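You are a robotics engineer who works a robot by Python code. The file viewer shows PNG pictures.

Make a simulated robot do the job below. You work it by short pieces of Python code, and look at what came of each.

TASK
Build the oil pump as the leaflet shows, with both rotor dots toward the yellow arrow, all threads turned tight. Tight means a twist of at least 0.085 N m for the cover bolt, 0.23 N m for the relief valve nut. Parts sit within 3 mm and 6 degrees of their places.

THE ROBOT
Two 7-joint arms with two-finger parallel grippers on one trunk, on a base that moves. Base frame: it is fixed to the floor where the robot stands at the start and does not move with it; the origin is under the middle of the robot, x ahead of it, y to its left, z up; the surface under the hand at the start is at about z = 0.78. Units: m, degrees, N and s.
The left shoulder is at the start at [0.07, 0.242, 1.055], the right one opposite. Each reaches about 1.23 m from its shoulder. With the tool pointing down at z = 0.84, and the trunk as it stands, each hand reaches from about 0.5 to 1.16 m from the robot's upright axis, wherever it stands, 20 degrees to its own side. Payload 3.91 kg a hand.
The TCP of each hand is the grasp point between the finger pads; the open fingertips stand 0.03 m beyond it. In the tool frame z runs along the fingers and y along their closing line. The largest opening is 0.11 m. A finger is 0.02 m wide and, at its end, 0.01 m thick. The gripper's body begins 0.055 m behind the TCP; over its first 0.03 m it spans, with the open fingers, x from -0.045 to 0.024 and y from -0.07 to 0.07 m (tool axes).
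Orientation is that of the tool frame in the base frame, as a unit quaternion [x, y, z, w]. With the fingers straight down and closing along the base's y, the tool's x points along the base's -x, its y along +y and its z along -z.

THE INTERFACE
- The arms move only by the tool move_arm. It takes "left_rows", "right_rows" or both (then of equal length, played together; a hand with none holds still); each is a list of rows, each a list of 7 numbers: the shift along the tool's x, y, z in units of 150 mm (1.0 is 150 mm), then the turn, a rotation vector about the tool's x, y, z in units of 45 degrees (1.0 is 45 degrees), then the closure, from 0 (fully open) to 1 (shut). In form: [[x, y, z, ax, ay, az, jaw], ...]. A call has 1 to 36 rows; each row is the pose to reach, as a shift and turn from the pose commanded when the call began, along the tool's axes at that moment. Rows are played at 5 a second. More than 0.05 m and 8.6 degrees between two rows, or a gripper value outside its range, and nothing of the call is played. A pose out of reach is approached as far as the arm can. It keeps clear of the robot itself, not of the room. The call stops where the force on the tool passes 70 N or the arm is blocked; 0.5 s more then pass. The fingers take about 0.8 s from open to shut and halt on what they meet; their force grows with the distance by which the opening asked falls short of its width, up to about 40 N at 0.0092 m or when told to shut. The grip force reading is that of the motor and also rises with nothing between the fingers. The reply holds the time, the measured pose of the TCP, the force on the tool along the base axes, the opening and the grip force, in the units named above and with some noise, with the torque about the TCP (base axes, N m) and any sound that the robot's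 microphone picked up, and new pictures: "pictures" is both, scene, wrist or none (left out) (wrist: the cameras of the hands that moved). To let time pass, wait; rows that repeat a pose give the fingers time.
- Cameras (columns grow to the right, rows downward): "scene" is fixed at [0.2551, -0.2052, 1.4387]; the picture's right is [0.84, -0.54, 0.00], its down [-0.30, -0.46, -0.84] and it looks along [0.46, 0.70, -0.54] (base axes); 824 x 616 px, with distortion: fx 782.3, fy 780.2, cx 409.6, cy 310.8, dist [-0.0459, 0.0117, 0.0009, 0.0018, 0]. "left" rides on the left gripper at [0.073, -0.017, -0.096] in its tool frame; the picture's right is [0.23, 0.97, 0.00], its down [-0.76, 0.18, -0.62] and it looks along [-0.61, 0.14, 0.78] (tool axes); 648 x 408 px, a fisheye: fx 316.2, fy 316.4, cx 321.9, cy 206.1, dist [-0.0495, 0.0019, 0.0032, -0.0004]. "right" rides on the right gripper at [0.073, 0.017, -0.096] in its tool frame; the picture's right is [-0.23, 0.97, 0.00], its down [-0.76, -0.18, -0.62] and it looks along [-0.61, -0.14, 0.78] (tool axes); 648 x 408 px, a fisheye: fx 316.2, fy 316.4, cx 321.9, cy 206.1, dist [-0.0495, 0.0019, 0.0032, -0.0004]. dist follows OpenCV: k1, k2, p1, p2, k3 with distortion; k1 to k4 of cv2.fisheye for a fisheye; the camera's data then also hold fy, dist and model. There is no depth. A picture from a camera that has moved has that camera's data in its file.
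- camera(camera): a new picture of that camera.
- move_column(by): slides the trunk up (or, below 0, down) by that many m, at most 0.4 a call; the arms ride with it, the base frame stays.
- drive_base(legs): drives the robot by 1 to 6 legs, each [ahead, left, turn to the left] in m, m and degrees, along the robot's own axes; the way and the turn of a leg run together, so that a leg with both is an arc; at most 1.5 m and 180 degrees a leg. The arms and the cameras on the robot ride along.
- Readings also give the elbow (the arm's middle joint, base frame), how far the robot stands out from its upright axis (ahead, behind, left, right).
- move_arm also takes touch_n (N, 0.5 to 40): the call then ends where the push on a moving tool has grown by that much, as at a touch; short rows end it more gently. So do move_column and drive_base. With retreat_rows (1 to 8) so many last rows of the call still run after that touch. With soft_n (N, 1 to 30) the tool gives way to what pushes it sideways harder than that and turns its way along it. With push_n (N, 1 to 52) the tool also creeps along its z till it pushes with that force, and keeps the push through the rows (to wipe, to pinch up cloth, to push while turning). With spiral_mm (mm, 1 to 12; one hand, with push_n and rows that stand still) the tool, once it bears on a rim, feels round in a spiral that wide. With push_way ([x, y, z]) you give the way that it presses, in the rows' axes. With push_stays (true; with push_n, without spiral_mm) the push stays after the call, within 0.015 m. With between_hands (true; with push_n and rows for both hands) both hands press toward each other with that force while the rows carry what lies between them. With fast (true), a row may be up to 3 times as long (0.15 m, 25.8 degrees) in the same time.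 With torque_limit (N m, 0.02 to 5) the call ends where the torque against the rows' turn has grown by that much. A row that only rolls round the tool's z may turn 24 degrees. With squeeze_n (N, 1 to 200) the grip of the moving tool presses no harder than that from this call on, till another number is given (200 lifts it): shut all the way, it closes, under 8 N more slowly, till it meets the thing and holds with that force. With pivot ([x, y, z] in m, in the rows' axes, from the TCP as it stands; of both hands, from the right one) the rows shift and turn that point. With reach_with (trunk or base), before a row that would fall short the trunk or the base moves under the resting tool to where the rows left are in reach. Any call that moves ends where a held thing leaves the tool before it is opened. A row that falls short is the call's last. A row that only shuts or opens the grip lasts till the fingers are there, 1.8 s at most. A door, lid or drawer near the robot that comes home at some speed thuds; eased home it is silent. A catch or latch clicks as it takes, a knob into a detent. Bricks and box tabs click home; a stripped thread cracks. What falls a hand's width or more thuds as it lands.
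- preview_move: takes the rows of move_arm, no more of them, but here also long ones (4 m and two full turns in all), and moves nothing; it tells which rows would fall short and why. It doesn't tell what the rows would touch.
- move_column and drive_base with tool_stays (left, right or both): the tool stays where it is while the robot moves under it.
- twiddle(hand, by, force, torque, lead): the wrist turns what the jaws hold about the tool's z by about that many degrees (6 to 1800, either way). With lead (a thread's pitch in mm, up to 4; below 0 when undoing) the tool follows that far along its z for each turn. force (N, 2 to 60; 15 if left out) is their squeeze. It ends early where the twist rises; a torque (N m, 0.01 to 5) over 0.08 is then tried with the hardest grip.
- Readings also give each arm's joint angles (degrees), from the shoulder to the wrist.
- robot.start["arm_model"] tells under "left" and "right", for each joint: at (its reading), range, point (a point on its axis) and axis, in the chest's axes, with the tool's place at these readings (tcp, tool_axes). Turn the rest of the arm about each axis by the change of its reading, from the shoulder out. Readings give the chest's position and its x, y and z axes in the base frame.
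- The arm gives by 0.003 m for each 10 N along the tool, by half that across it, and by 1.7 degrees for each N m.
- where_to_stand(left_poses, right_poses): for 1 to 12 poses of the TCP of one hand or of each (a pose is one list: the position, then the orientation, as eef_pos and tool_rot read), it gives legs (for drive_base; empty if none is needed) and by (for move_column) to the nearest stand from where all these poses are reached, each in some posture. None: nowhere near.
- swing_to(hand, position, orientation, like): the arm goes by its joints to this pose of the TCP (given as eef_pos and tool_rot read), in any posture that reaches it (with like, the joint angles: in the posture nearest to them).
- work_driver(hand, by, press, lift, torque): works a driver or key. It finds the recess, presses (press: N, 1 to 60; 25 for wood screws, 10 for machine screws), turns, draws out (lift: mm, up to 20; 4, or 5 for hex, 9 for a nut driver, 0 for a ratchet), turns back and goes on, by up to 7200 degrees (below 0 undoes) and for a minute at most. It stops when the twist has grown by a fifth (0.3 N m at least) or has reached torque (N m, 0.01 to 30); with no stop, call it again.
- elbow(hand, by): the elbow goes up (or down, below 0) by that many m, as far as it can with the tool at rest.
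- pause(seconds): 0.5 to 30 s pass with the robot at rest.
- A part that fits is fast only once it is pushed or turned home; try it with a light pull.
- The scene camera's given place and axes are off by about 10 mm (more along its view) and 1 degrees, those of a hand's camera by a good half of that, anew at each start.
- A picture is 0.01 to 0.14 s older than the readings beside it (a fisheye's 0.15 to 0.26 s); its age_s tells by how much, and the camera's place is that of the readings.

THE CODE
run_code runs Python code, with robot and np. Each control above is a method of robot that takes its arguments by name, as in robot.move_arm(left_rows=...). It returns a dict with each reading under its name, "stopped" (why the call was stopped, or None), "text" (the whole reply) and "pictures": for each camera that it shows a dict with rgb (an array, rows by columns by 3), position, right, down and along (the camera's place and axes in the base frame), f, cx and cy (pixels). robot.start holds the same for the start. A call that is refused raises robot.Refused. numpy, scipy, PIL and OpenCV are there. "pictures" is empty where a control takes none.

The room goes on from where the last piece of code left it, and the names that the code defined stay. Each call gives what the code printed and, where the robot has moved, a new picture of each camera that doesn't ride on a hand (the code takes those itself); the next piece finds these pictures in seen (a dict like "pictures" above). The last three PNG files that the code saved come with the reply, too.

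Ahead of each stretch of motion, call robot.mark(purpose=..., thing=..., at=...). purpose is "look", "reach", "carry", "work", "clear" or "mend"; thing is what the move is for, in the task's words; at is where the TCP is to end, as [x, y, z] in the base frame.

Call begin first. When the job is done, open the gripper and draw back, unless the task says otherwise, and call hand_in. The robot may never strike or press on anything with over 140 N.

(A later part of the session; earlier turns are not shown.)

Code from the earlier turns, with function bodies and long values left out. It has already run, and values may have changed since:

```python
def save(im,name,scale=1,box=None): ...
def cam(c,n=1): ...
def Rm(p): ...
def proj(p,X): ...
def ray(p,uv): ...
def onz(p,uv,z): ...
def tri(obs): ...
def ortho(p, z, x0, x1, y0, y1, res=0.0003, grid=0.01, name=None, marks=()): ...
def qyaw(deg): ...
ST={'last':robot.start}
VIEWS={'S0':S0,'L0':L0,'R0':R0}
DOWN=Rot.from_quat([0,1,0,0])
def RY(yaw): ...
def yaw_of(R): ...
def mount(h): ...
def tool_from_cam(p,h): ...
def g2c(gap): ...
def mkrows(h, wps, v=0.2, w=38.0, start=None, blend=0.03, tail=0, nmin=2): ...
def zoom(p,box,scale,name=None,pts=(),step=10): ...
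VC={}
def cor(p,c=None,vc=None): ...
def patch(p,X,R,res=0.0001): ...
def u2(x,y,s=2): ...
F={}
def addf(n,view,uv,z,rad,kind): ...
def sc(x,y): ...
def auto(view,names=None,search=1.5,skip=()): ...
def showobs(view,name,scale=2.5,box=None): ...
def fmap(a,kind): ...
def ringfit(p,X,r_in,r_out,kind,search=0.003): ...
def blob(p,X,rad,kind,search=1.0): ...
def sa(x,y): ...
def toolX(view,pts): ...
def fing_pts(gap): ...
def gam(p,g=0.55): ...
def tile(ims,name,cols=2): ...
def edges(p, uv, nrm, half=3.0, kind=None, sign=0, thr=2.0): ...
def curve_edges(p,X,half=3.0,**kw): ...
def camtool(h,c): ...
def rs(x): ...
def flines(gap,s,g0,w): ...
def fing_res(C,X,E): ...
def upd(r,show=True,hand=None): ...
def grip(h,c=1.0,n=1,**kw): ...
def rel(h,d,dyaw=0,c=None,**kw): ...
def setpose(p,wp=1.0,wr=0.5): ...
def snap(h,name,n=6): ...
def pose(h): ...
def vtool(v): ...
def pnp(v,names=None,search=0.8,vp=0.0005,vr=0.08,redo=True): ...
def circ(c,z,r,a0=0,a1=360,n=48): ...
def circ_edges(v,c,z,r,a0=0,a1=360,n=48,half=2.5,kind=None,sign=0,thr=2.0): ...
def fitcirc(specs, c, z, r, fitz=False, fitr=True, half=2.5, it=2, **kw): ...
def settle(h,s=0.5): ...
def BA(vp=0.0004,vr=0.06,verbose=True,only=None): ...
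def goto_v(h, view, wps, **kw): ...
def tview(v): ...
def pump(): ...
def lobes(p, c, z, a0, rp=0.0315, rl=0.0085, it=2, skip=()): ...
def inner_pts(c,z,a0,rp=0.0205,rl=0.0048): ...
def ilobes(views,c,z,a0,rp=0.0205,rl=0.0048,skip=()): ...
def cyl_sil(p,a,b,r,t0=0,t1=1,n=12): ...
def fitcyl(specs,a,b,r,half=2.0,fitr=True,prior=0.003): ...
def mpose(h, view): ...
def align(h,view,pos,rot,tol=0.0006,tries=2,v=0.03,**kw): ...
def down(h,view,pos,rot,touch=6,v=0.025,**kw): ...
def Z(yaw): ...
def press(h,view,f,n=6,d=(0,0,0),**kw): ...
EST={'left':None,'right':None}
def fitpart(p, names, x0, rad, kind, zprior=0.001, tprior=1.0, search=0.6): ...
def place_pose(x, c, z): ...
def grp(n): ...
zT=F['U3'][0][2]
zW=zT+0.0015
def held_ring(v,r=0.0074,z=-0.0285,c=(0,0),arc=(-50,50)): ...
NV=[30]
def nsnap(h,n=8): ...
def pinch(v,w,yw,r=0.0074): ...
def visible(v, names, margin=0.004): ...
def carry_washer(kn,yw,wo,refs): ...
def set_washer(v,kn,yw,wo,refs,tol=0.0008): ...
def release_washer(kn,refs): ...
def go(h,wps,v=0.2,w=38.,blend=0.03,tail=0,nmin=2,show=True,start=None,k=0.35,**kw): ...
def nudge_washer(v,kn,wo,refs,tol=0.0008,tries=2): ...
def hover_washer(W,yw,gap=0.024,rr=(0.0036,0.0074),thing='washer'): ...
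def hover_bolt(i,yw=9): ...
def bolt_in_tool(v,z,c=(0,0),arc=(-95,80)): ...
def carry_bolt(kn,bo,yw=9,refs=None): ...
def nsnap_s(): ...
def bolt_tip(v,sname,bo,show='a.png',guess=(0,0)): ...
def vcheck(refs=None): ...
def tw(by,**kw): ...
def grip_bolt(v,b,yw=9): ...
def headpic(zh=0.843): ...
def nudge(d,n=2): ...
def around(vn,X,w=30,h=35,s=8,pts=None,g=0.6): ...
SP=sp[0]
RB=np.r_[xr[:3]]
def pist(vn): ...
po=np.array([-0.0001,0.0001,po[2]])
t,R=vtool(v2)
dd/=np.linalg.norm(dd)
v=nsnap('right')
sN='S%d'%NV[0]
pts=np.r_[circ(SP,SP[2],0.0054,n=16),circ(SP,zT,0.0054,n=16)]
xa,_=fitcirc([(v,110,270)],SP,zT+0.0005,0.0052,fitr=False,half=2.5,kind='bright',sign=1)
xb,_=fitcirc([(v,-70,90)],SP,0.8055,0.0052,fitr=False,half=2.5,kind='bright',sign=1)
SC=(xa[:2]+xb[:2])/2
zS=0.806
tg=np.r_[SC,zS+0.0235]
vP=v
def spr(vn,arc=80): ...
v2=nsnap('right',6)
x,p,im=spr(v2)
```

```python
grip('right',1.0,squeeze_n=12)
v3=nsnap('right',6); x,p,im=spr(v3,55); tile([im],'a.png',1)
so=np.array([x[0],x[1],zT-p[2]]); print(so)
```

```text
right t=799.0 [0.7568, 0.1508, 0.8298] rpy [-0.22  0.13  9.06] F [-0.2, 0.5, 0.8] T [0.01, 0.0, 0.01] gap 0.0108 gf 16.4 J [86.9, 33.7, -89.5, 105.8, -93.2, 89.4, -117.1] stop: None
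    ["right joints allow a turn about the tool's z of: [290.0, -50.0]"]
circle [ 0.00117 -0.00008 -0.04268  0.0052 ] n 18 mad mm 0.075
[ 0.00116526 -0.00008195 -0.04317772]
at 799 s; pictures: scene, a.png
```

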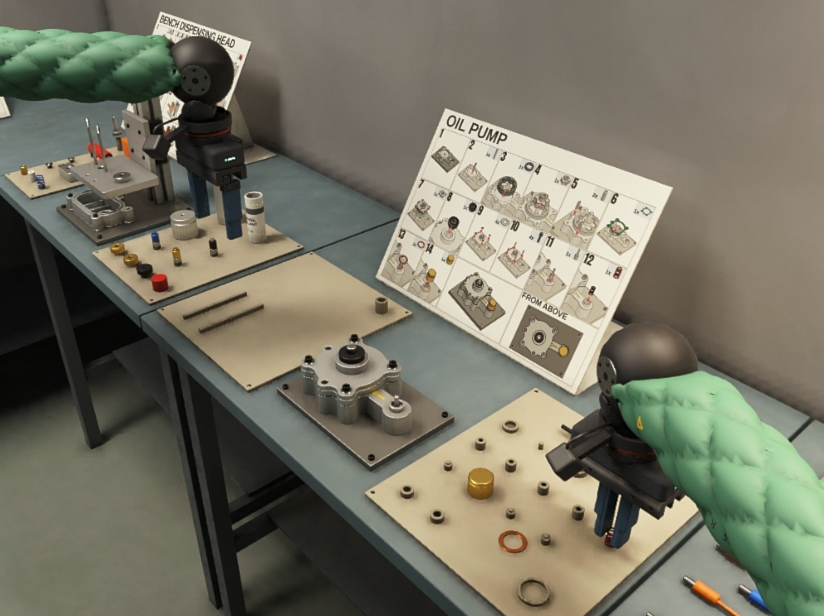

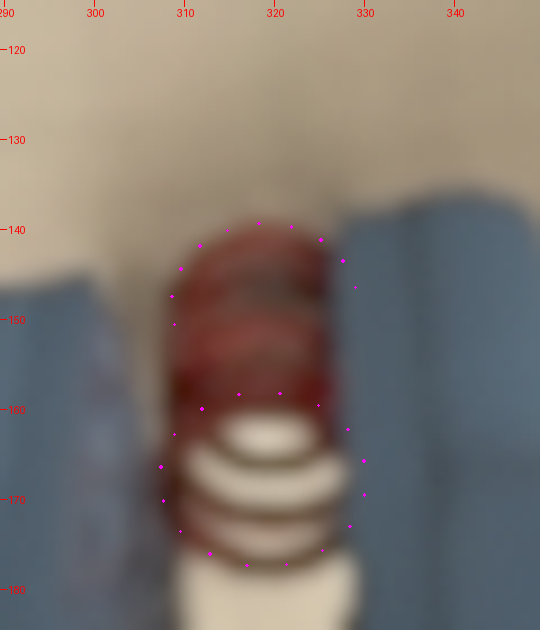

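```python
zP=0.8386
tg=np.r_[RB[:2]-Z(9).apply(so)[:2],zP+0.005-so[2]]
robot.mark(purpose='carry',thing='spring',at=[tg[0],tg[1],0.860])
p,R=pose('right'); dd=p[:2]-RB[:2]; dd/=np.linalg.norm(dd)
go('right',[(np.r_[p[:2],0.885],9),(np.r_[tg[:2]+0.004*dd,0.902],9),(tg,9)],v=0.15,blend=0.015,show=False)
settle('right',0.5); v=nsnap('right'); t,R=pnp(v,visible(v,['Pa','Pb','Pd','Kd1','Kd2','cu']),vp=0.001); print('off mm',np.round((t-tg)*1e3,1),'meas-cmd',np.round((pose('right')[0]-EST['right'][0])*1e3,1))
tv=tview(v); sN=nsnap_s(); sN='S%d'%NV[0]
x,_=fitcirc([(tv,125,235)],so,so[2]+0.0005,0.0052,fitr=False,half=2.0,it=2)
xb,_=fitcirc([(v,110,260)],RB,0.8192,0.018,half=2.5,fitr=False)
bot=t+(R*DOWN.inv()).apply(np.r_[x[:2],so[2]])
pts=np.r_[circ(bot,bot[2],0.0052,n=16),circ(RB,RB[2],0.007,n=20),circ(RB,zP,0.0027,n=10),circ(RB,0.8192,0.018,n=30)]
tile([around(v,RB+[0,0,0.01],38,38,9,pts),around(sN,RB+[0,0,0.015],20,20,17,pts)],'a.png'); print('bottom off',np.round((bot-RB)*1e3,1))
```

```text
settled right [0.6616 0.4306 0.8883] [-0.01 -0.19  9.13] F [0.0, -0.6, -0.4] T [-0.01, 0.0, 0.05] gap 0.0108 16.6
R106 pnp [-0.43 -0.15 -0.49] [ 0.01 -0.02  0.01] {'Pa': 0.4, 'Kd1': 0.8, 'Kd2': 0.4, 'cu': 0.2} tool [0.6612 0.4305 0.8878] [ 0.   -0.2   9.14]
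off mm [-0.2 -0.5  1. ] meas-cmd [ 0.2 -0.4  1.5]
circle [ 0.00138 -0.0003  -0.04268  0.0052 ] n 17 mad mm 0.143
circle [0.66275 0.43167 0.8192  0.018  ] n 22 mad mm 0.086
bottom off [ 0.2 -0.7 17.6]
at 803 s; pictures: scene, a.png
```

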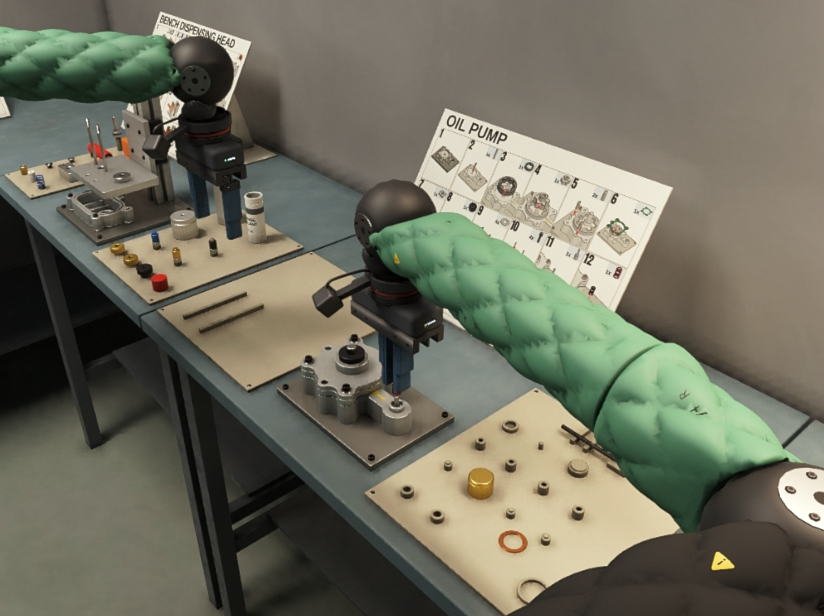

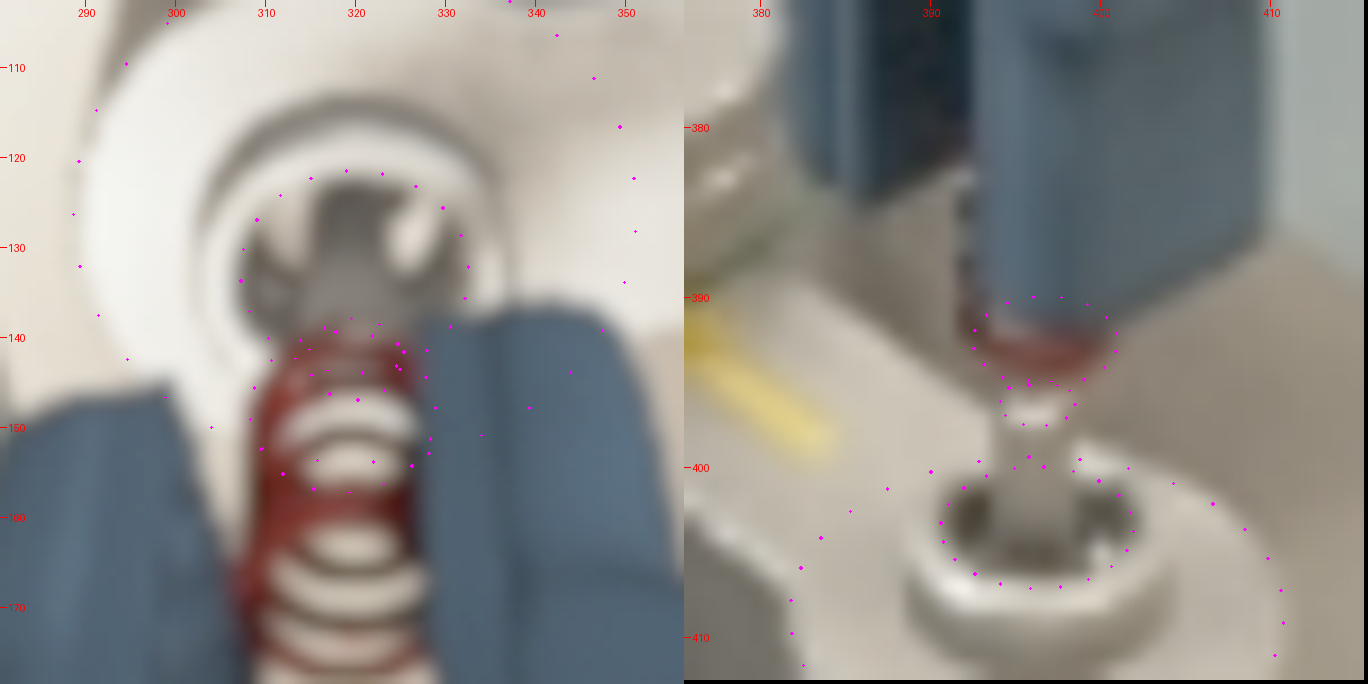

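```python
so=np.array([0.0013,-0.0002,so[2]])
tg=np.r_[RB[:2]+[0.0,0.0003]-Z(9).apply(so)[:2],0.8575]
p=down('right',v,tg,9,touch=3,v=0.02)
v2=vcheck(['Pa','Pb','Pd','Kd1','Kd2','cu']); t,R=vtool(v2); print('bottom z',t[2]+so[2],'off',np.round((t-tg)*1e3,1))
sN=nsnap_s(); sN='S%d'%NV[0]
tile([around(v2,RB,38,38,9),around(sN,RB+[0,0,0.01],20,20,17)],'a.png')
```

```text
down to [0.6619 0.4323 0.8682] [-0.06 -0.17  9.11] F [-0.5, -1.6, 0.4] T [-0.11, 0.02, -0.01] gap 0.0108 | stopped in row 8 (right hand): the force on the tool changed by as much as  []
R108 pnp [-0.2  -0.83  0.04] [ 0.06 -0.02 -0.01] {'Pa': 0.2, 'Kd1': 0.6, 'Kd2': 1.0, 'cu': 0.2} tool [0.6621 0.4317 0.8688] [-0.01 -0.18  9.09]
bottom z 0.8255776338979097 off [ 0.9  0.3 11.3]
at 805 s; pictures: scene, a.png
```

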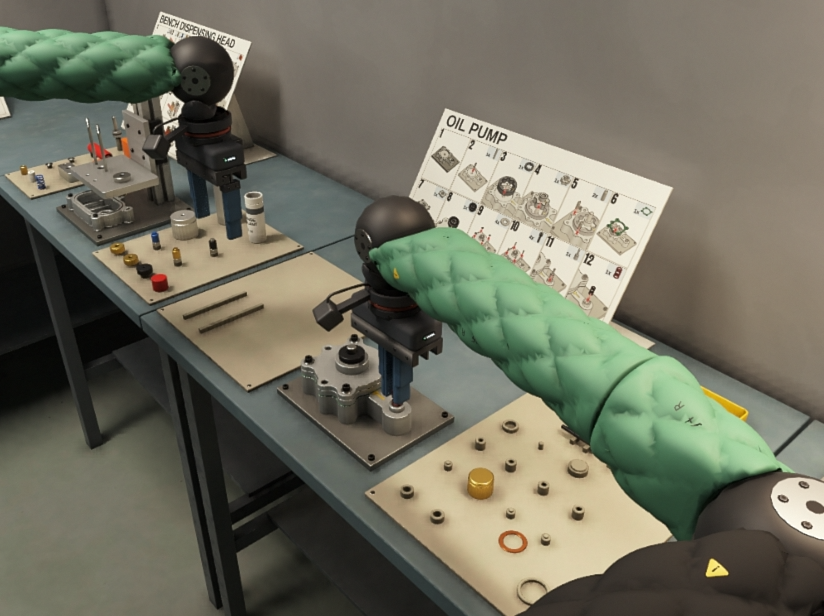

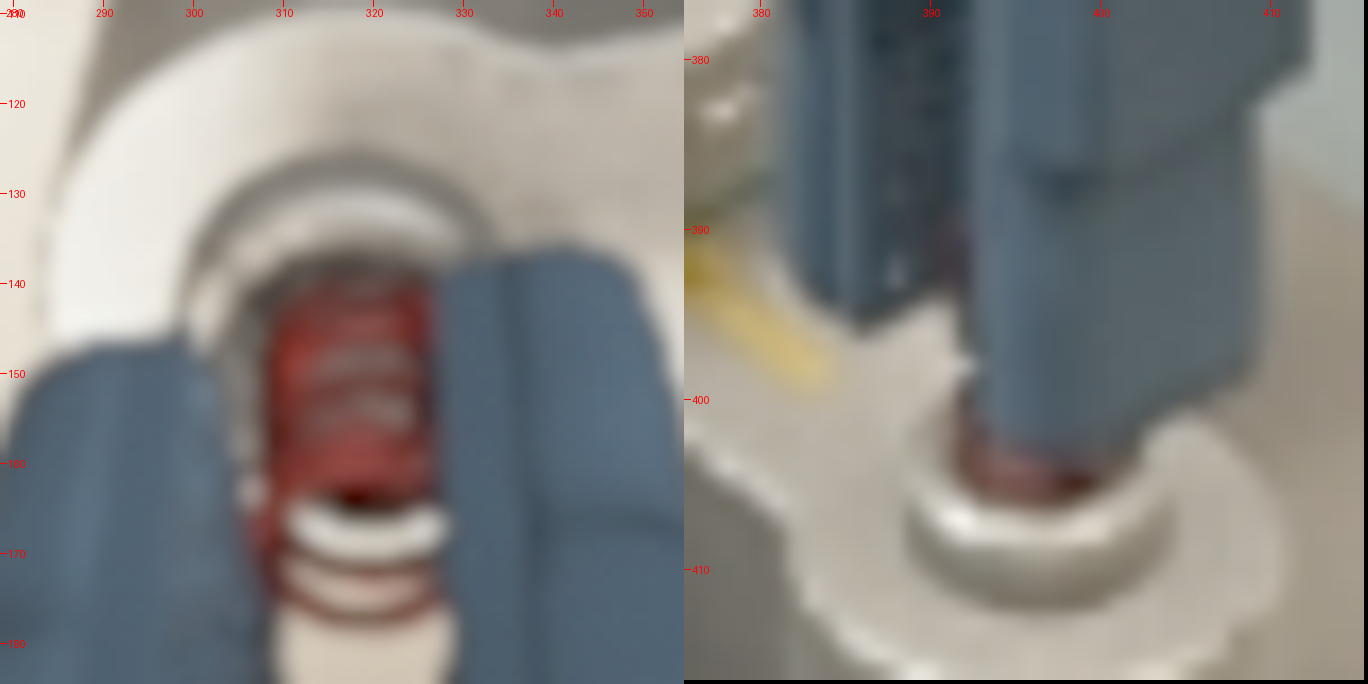

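```python
tg2=np.r_[t[:2]+[-0.0007,-0.0007],0.8575]
p=down('right',v2,tg2,9,touch=4,v=0.015)
v2=vcheck(['Pa','Pb','Pd','Kd1','Kd2','cu']); t,R=vtool(v2); print('bottom z',t[2]+so[2],'off',np.round((t-tg)*1e3,1))
sN=nsnap_s(); sN='S%d'%NV[0]
tile([around(v2,RB,38,38,9),around(sN,RB+[0,0,0.01],20,20,17)],'a.png')
```

```text
down to [0.6614 0.4316 0.8609] [-0.03 -0.25  9.03] F [0.5, -2.0, 1.8] T [-0.08, -0.03, -0.04] gap 0.0105 | stopped in row 6 (right hand): the force on the tool changed by as much as  []
R110 pnp [ 0.36 -0.96 -0.14] [ 0.06 -0.02  0.05] {'Pa': 0.0, 'Kd1': 0.5, 'Kd2': 1.0, 'cu': 0.2} tool [0.6619 0.4316 0.8607] [-0.02 -0.25  9.09]
bottom z 0.8175278305936401 off [0.8 0.2 3.2]
at 807 s; pictures: scene, a.png
```

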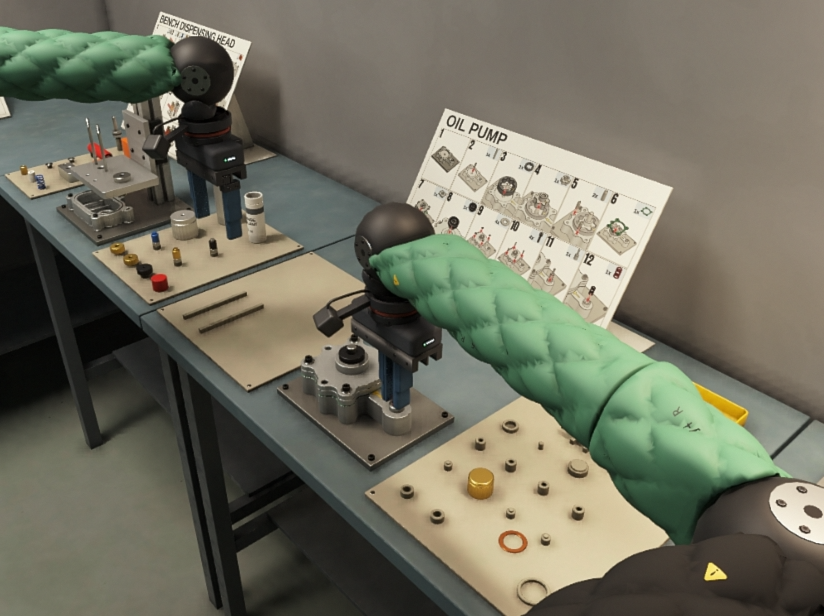

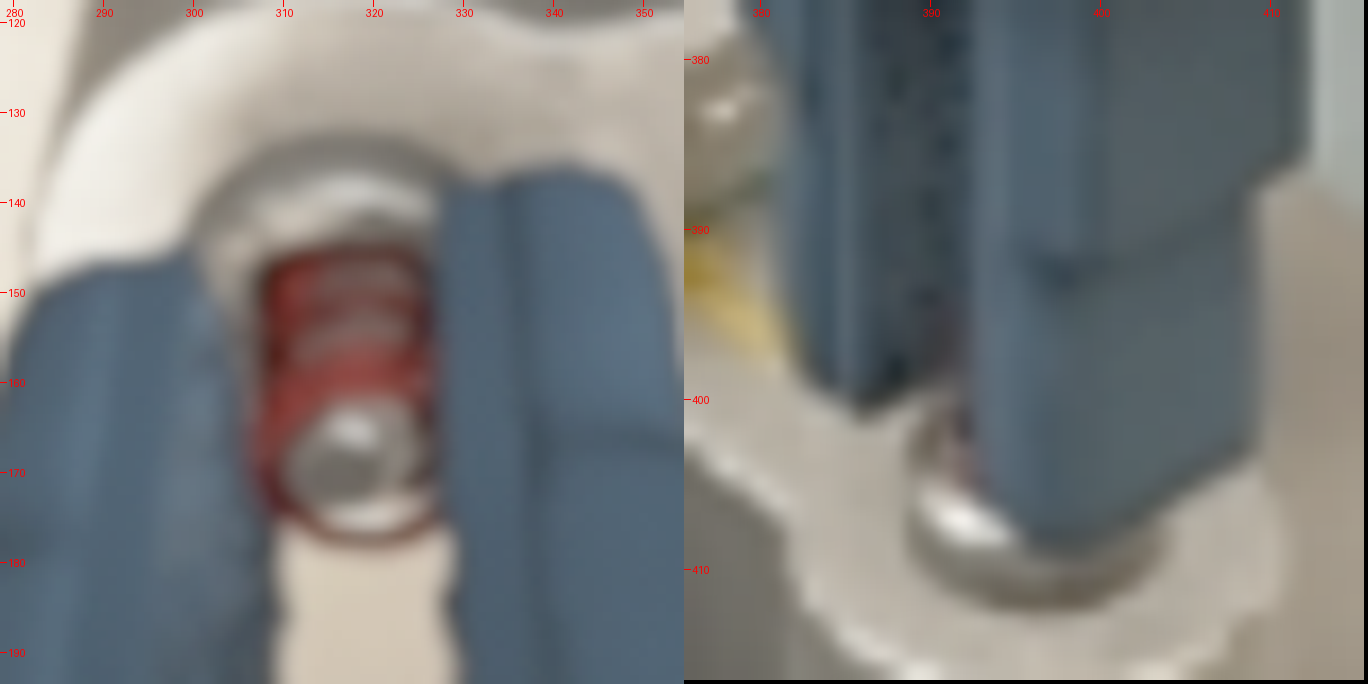

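```python
CU=F['cu'][0]; print(F['cu'])
xo,_=fitcirc([('R94',0,360),('R97',0,360),('R106',0,360),('S1',0,360)],CU,zW,0.015,half=3.0,fitz=True)
xi,_=fitcirc([('R94',0,360),('R97',0,360),('R106',0,360),('S1',0,360)],CU,zW,0.0105,half=2.0,fitz=False)
pts=np.r_[circ(xo,xo[2],xo[3],n=30),circ(xo,xo[2],xi[3],n=20)]
N0=np.array([0.685,0.288,0.80])
tile([around('R94',CU,45,40,6,pts),around('S1',CU,22,20,12,pts),around('R39',CU,45,40,6,pts),around('R77',N0,45,40,6),around('S1',N0,22,20,12),around('R97',N0,45,40,6)],'a.png',3)
```

```text
[array([0.67120147, 0.20952358, 0.78611242]), (0.0105, 0.015), 'diff']
circle [0.67092 0.2094  0.78732 0.01554] n 216 mad mm 0.326
circle [0.67066 0.20975 0.78796 0.01   ] n 207 mad mm 0.628
at 807 s; pictures: a.png
```

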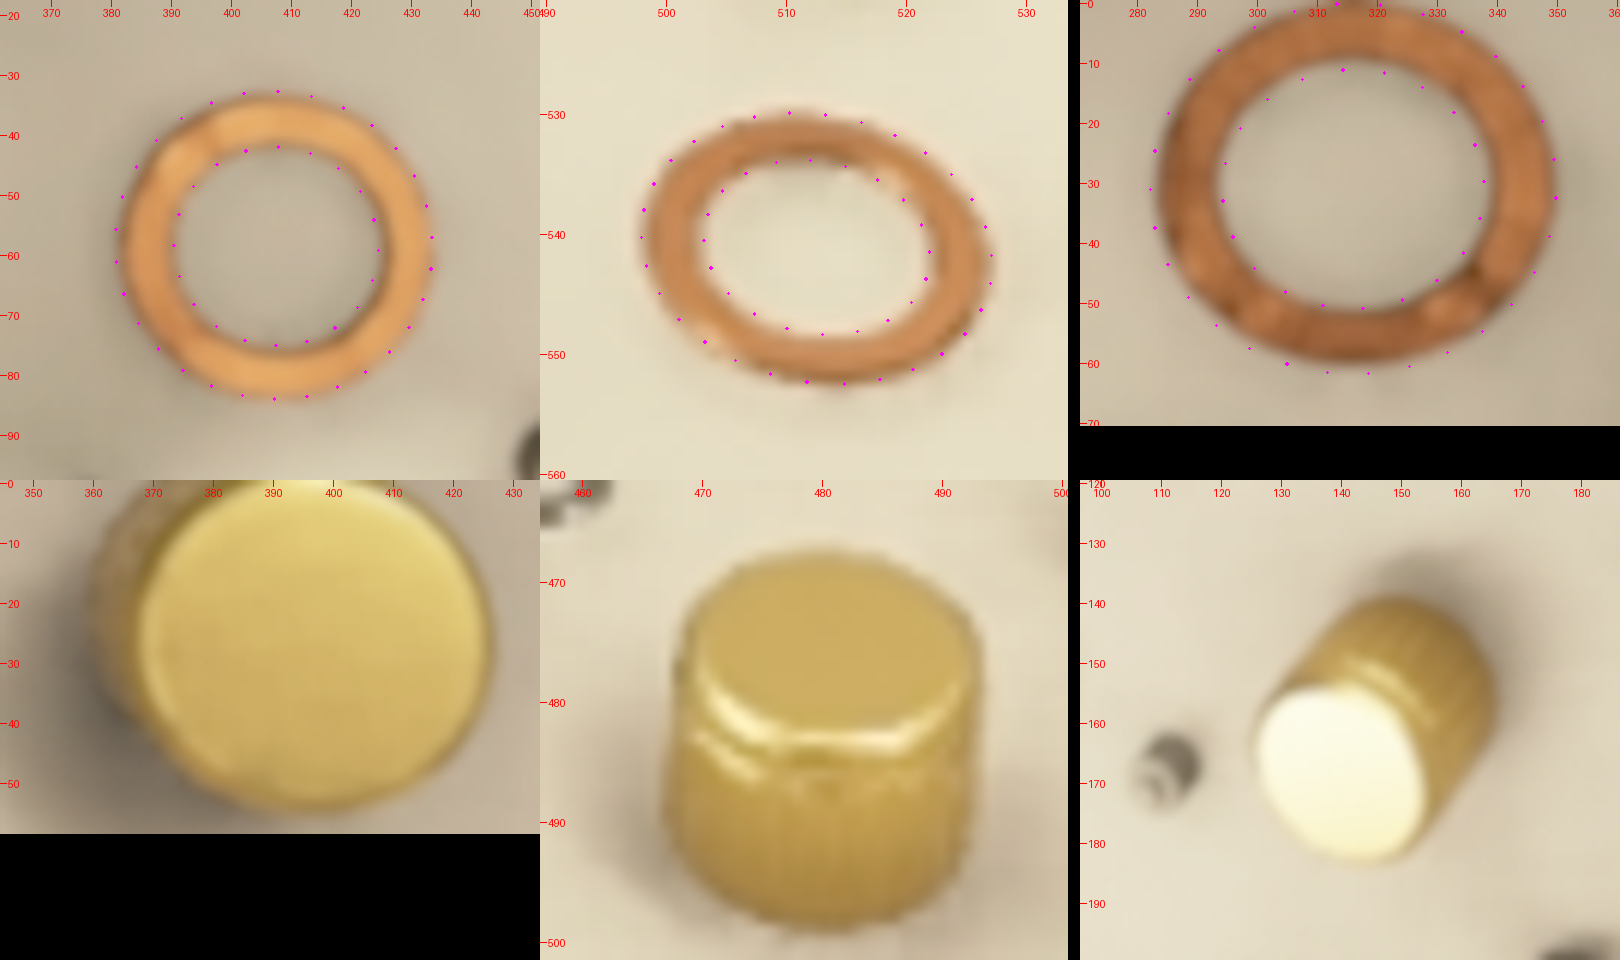

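```python
p,R=pose('right')
robot.mark(purpose='clear',thing='spring',at=[p[0],p[1],0.89])
grip('right',g2c(0.020),squeeze_n=200)
vS1=nsnap('right',6)
W=np.array([0.671,0.2094,zW])
robot.mark(purpose='reach',thing='copper washer',at=[W[0],W[1],zT+0.03])
p,R=pose('right'); dd=p[:2]-W[:2]; dd/=np.linalg.norm(dd)
go('right',[(np.r_[p[:2],0.897],9),(np.r_[W[:2]+0.012*dd,0.88],9,g2c(0.040)),(np.r_[W[:2],0.837],9,g2c(0.040))],v=0.17,blend=0.015,show=False)
settle('right',0.5); v=nsnap('right'); VC[v]=np.zeros(6); sN=nsnap_s(); sN='S%d'%NV[0]
w,E=fitcirc([(v,0,360)],W,zW,0.0152,half=3.5,it=3); print('from map',np.round((w[:2]-W[:2])*1e3,1),mpose('right',v)[0])
tile([around(v,W,48,45,7,circ(w,zW,w[3],n=30)),around(vS1,RB+[0,0,0.005],35,35,9),around(sN,RB+[0,0,0.005],16,19,17,np.r_[circ(RB,0.8386,0.0027,n=10),circ(RB,0.836,0.0054,n=14)])],'a.png',3)
```

```text
right t=807.2 [0.6604, 0.4319, 0.8612] rpy [-0.12 -0.11  9.06] F [-0.1, 0.4, -0.3] T [0.01, -0.01, 0.01] gap 0.0194 gf 0.0 J [89.3, 6.9, -89.0, 98.9, -91.2, 90.8, -97.3] stop: None
    ["right joints allow a turn about the tool's z of: [270.0, -70.0]"]
settled right [0.6693 0.2068 0.8355] [0.01 0.33 9.15] F [-0.1, -0.1, 0.7] T [-0.01, 0.01, 0.0] gap 0.0396 0.0
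circle [0.66954 0.20998 0.78796 0.0152 ] n 58 mad mm 0.160
from map [-1.5  0.6] [0.66926186 0.20680213 0.83551942]
at 811 s; pictures: scene
```

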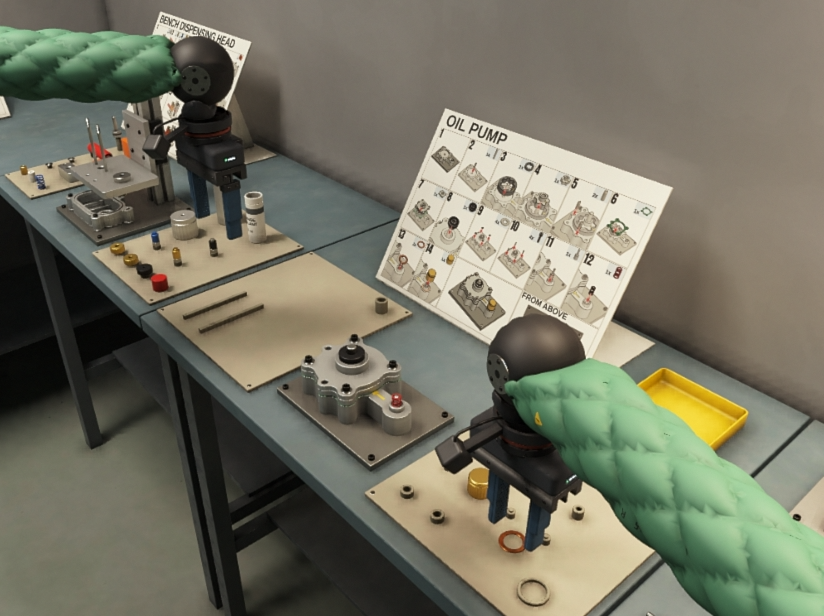

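```python
tile([around(v,W,48,45,6,circ(w,zW,w[3],n=30)),around(vS1,RB+[0,0,0.005],32,32,9),around(sN,RB+[0,0,0.005],16,17,16,np.r_[circ(RB,0.8386,0.0027,n=10),circ(RB,0.836,0.0054,n=14)])],'d.png',3)
print('meas-cmd',np.round((pose('right')[0]-EST['right'][0])*1e3,1))
```

```text
meas-cmd [-1.7 -2.6 -1.5]
at 811 s; pictures: d.png
```

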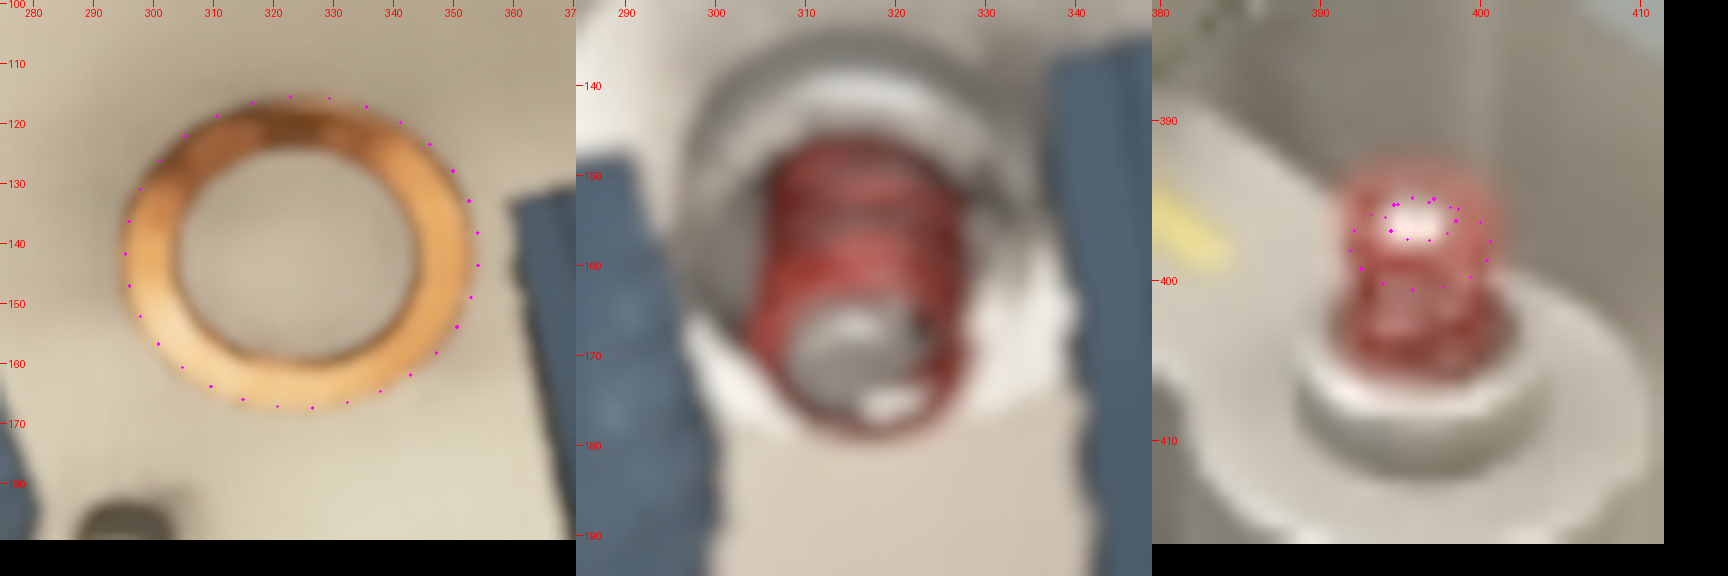

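```python
p=down('right',v,np.r_[w[:2],zT+0.0255],9,touch=3,v=0.025); h=p[2]-0.03-zT; print('tips above tray %.4f'%h, ST['last']['stopped'])
v2=nsnap('right',6); c=Z(-9).apply(np.r_[w[:2]-p[:2],0]); print('expected',c)
o,_=fitcirc([(tview(v2),0,360)],c,-0.0285,0.0152,half=4.0,it=3)
zoom(gam(VIEWS[v2],0.6),(265,110,375,205),8,'e.png',proj(tview(v2),circ(o,o[2],o[3],n=30)))
```

```text
down to [0.6694 0.2101 0.816 ] [ 0.01 -0.28  9.15] F [0.6, 0.0, 2.2] T [0.04, 0.0, 0.02] gap 0.0395 | stopped in row 7 (right hand): the force on the tool changed by as much as  []
tips above tray -0.0004 stopped in row 7 (right hand): the force on the tool changed by as much as was asked; the commanded pose now lies on the row's line, as far along as the tool got
expected [ 0.00006143 -0.00017517  0.        ]
circle [ 0.00079 -0.00112 -0.0285   0.01528] n 55 mad mm 0.231
at 812 s; pictures: scene, e.png
```

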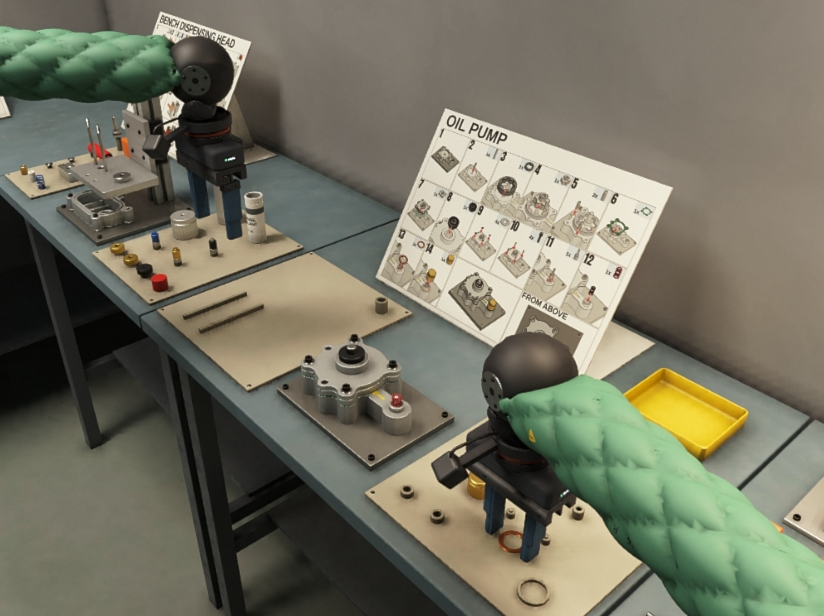

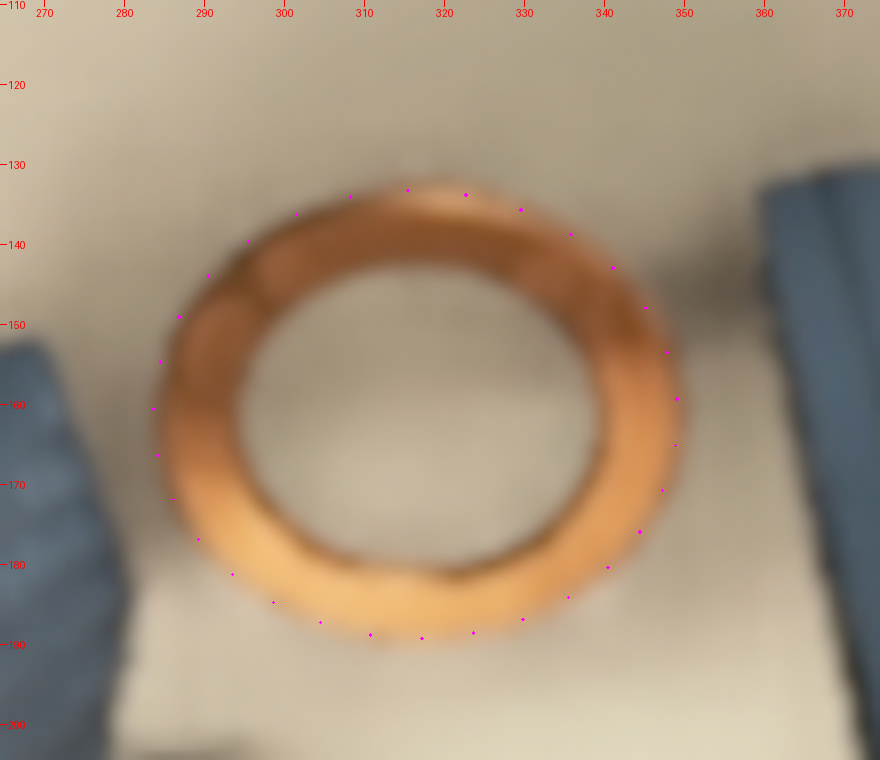

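```python
grip('right',1.0,squeeze_n=12); v3=nsnap('right',6)
o3,_=fitcirc([(tview(v3),-50,50),(tview(v3),130,230)],[o[0],0],-0.0285,0.0152,half=3.0,it=3,fitr=False)
oi,_=fitcirc([(tview(v3),0,360)],[o[0],0],-0.029,0.0104,half=2.5,it=3)
zoom(gam(VIEWS[v3],0.6),(265,110,375,205),8,'a.png',proj(tview(v3),np.r_[circ(o3,o3[2],o3[3],n=30),circ(oi,oi[2],oi[3],n=20)]))
```

```text
right t=813.7 [0.6698, 0.2104, 0.8167] rpy [-0.23  0.02  9.18] F [-1.3, 0.0, 2.7] T [0.03, 0.05, 0.03] gap 0.0295 gf 7.7 J [85.6, 30.1, -90.3, 114.4, -94.9, 89.1, -105.1] stop: None
    ["right joints allow a turn about the tool's z of: [280.0, -60.0]"]
circle [-0.00022 -0.00011 -0.0285   0.0152 ] n 27 mad mm 0.125
circle [ 0.00078  0.00005 -0.029    0.01086] n 59 mad mm 0.115
at 814 s; pictures: scene, a.png
```

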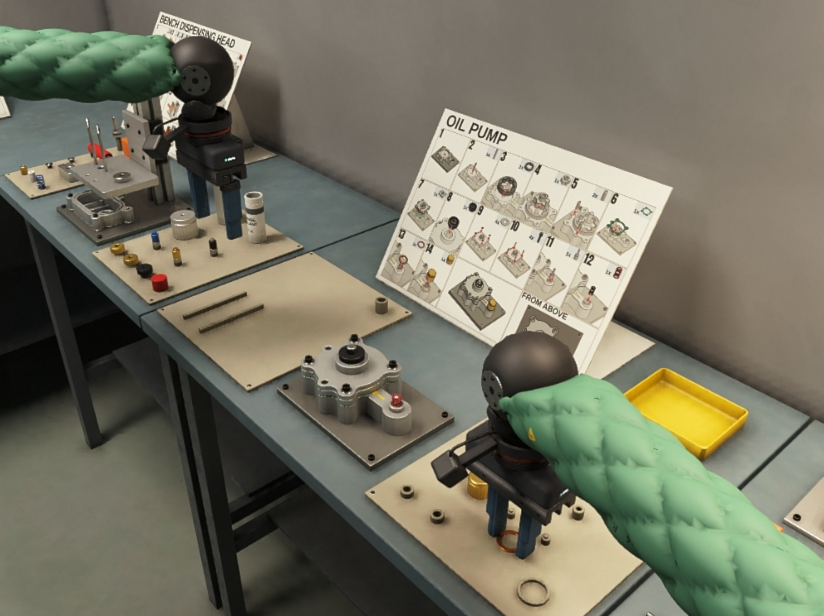

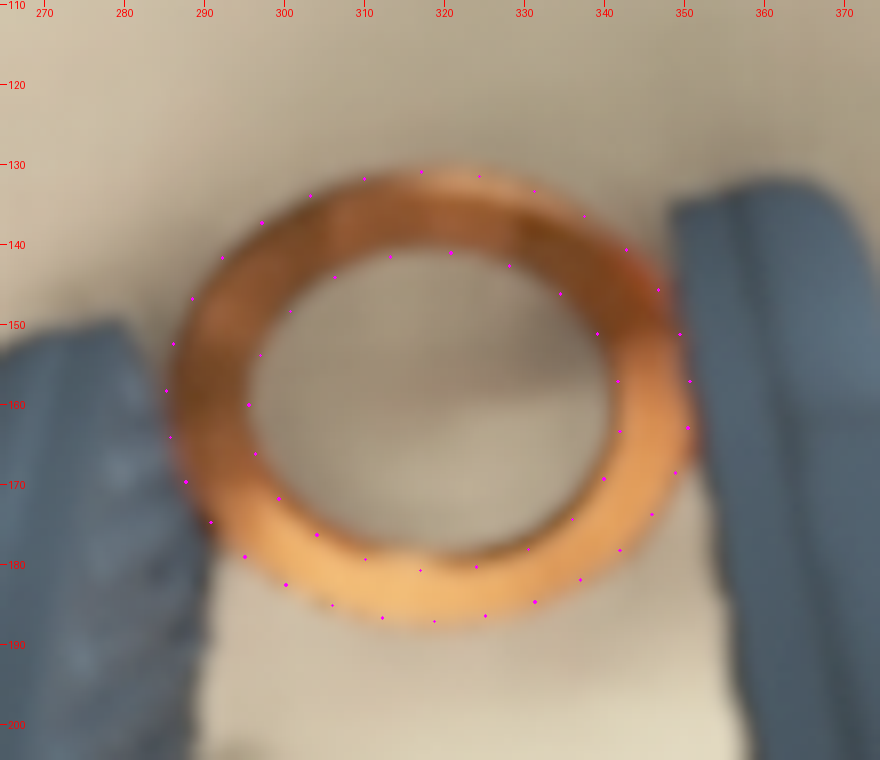

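```python
co=np.array([0.0004,0,-0.0285]); RBc=RB+[0.0001,0.0003,0]
tg=np.r_[RBc[:2]-Z(9).apply(co)[:2],0.8640]
robot.mark(purpose='carry',thing='copper washer',at=[tg[0],tg[1],0.8495])
p,R=pose('right'); dd=p[:2]-RB[:2]; dd/=np.linalg.norm(dd)
go('right',[(np.r_[p[:2],0.872],9),(np.r_[tg[:2]+0.003*dd,0.895],9),(tg,9)],v=0.13,blend=0.013,show=False)
settle('right',0.5); v=nsnap('right'); t,R=pnp(v,visible(v,['Pa','Pb','Pd','Kd1','Kd2']),vp=0.001); print('off mm',np.round((t-tg)*1e3,1),'meas-cmd',np.round((pose('right')[0]-EST['right'][0])*1e3,1))
tv=tview(v); sN=nsnap_s(); sN='S%d'%NV[0]
o3,_=fitcirc([(tv,-50,50),(tv,130,230)],co,-0.0285,0.0152,half=3.0,it=3,fitr=False)
xb,_=fitcirc([(v,130,240)],RB,0.8192,0.018,half=2.5,fitr=False)
bot=t+(R*DOWN.inv()).apply(co)
pts=np.r_[circ(bot,bot[2],0.0152,n=30),circ(RBc,RB[2],0.0093,n=20),circ(RBc,0.8192,0.018,n=30)]
tile([around(v,RB+[0,0,0.003],50,45,8,pts),around(sN,RB+[0,0,0.01],22,21,17,pts)],'b.png'); print('washer off',np.round((bot-RBc)*1e3,1))
```

```text
settled right [0.6627 0.4325 0.8647] [ 0.08 -0.23  9.17] F [0.0, 0.4, -0.4] T [-0.02, 0.03, -0.01] gap 0.0295 7.3
R117 pnp [ 0.88 -0.05  0.05] [ 0.06 -0.03 -0.  ] {'Pa': 0.2, 'Kd1': 0.9, 'Kd2': 0.5} tool [0.6636 0.4325 0.8648] [ 0.14 -0.27  9.16]
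off mm [1.4 1.2 0.8] meas-cmd [0.5 1.2 0.7]
circle [ 0.00008 -0.00006 -0.0285   0.0152 ] n 25 mad mm 0.127
circle [0.66273 0.43173 0.8192  0.018  ] n 16 mad mm 0.082
washer off [1.5 1.3 9.2]
at 817 s; pictures: scene, b.png
```

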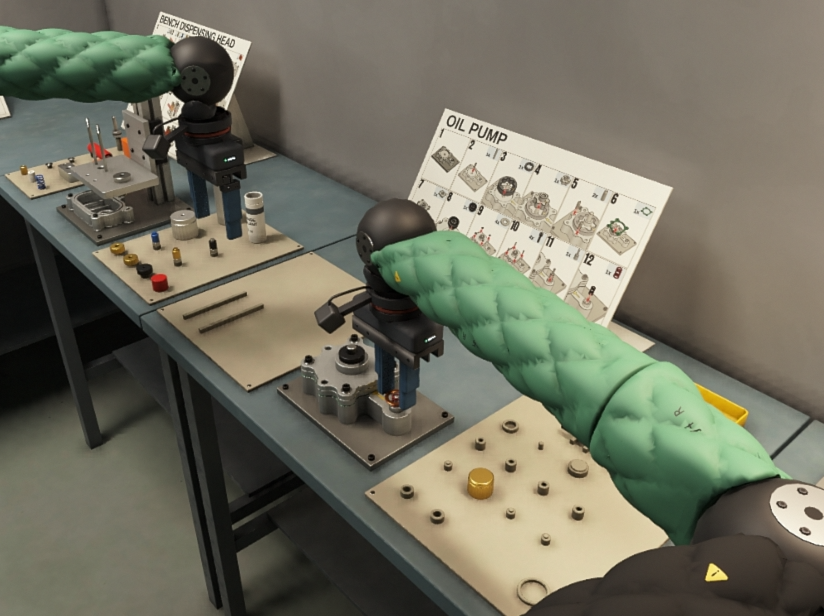

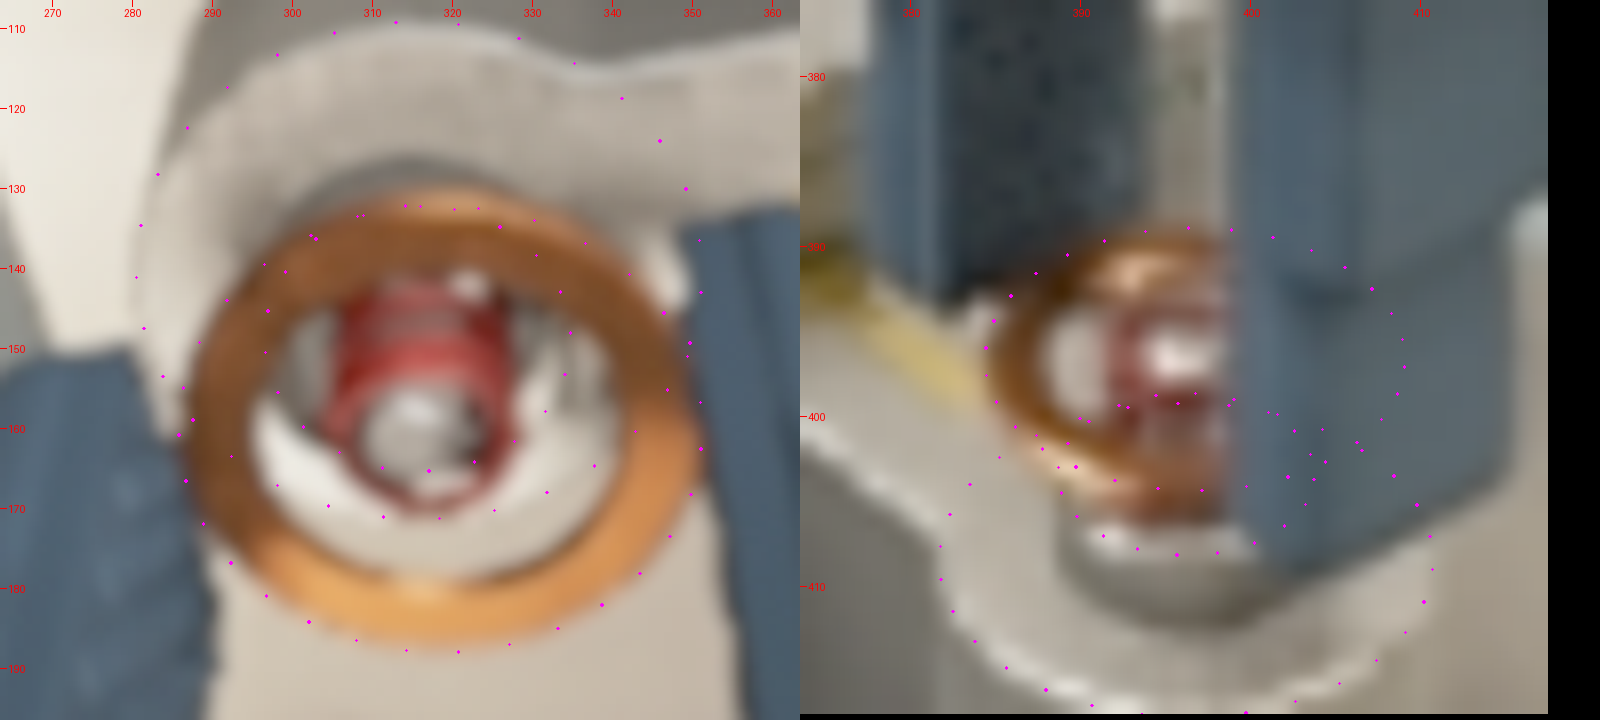

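```python
tg=np.r_[RBc[:2]+[-0.0003,0.0001]-Z(9).apply(co)[:2],0.8465]
p=down('right',v,tg,9,touch=3,v=0.018)
v2=vcheck(['Pa','Pb','Pd','Kd1','Kd2']); t,R=vtool(v2); print('tips z',t[2]-0.03,'off',np.round((t-tg)*1e3,1))
sN=nsnap_s(); sN='S%d'%NV[0]
tile([around(v2,RB,50,45,8),around(sN,RB+[0,0,0.005],22,21,17)],'a.png')
```

```text
down to [0.6636 0.4318 0.8512] [-0.1  -0.22  8.98] F [1.6, -2.3, 0.6] T [-0.03, -0.02, 0.02] gap 0.029 | stopped in row 6 (right hand): the force on the tool changed by as much as  []
R119 pnp [-0.86 -0.65 -0.07] [ 0.06 -0.01  0.01] {'Pa': 0.1, 'Kd1': 1.1, 'Kd2': 0.7} tool [0.6618 0.4312 0.851 ] [-0.1 -0.2  9. ]
tips z 0.8210108368686972 off [-0.1 -0.2  4.5]
at 819 s; pictures: scene, a.png
```

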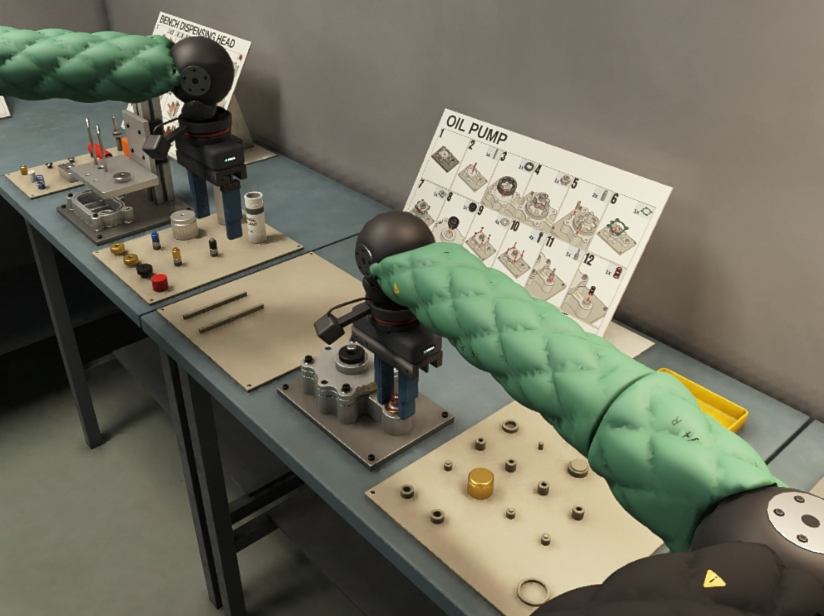

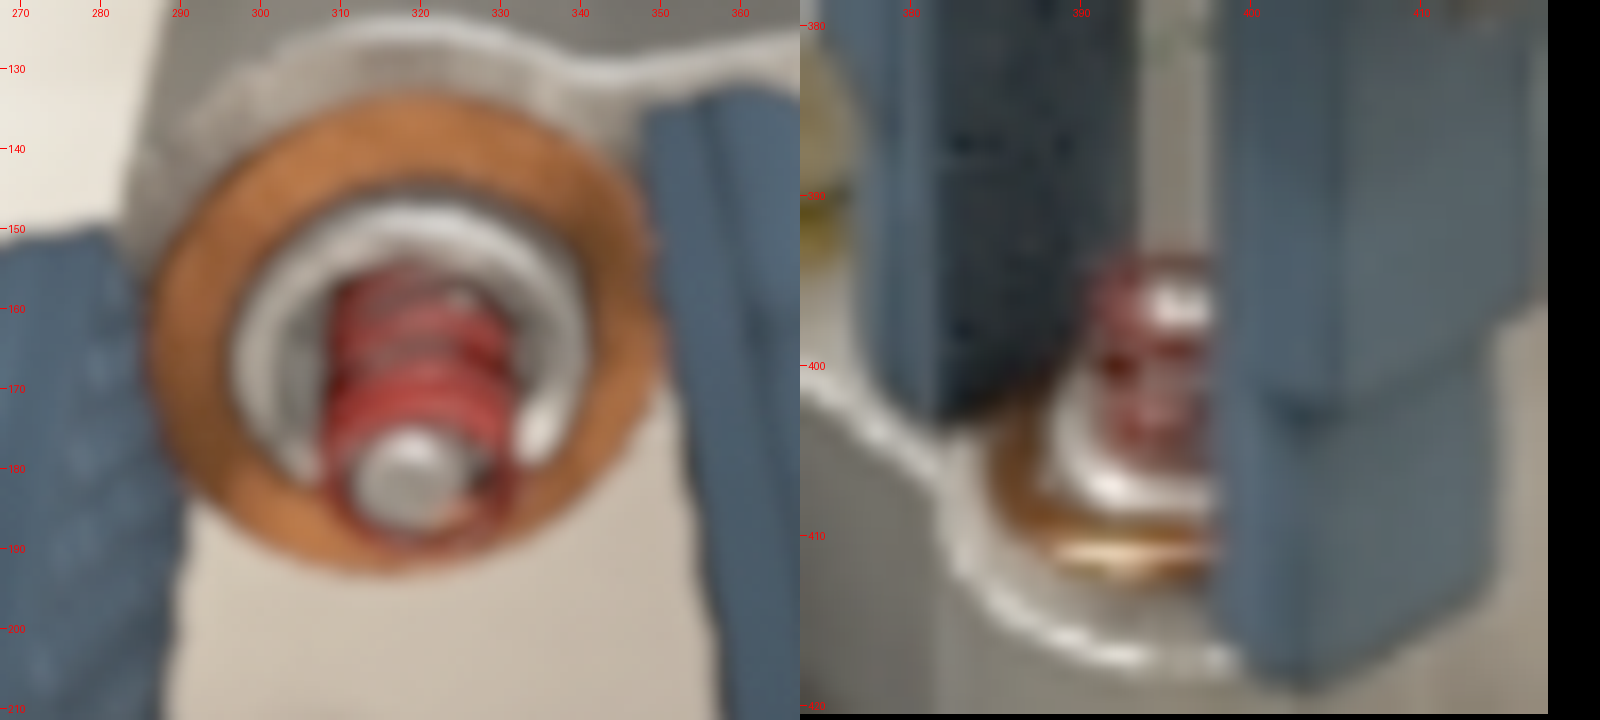

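```python
p,R=pose('right')
robot.mark(purpose='clear',thing='copper washer',at=[p[0],p[1],0.89])
grip('right',g2c(0.040),squeeze_n=200)
v2=vcheck(['Pa','Pb','Pd','Kd1','Kd2']); sN=nsnap_s(); sN='S%d'%NV[0]
pts=circ(RBc,0.8207,0.0151,n=30)
tile([around(v2,RB,50,45,8,pts),around(sN,RB+[0,0,0.005],22,21,17,pts)],'b.png')
```

```text
right t=819.7 [0.661, 0.4318, 0.8516] rpy [-0.25 -0.21  9.06] F [0.1, -0.2, -0.6] T [0.01, 0.02, 0.02] gap 0.0399 gf 0.1 J [88.1, 6.8, -89.1, 98.8, -92.3, 90.9, -97.3] stop: None
    ["right joints allow a turn about the tool's z of: [270.0, -70.0]"]
R121 pnp [ 0.38 -0.31 -0.75] [ 0.06 -0.02  0.  ] {'Pa': 0.2, 'Pd': 0.0, 'Kd1': 0.8, 'Kd2': 0.5} tool [0.6614 0.4316 0.8509] [-0.12 -0.12  9.08]
at 820 s; pictures: scene, b.png
```

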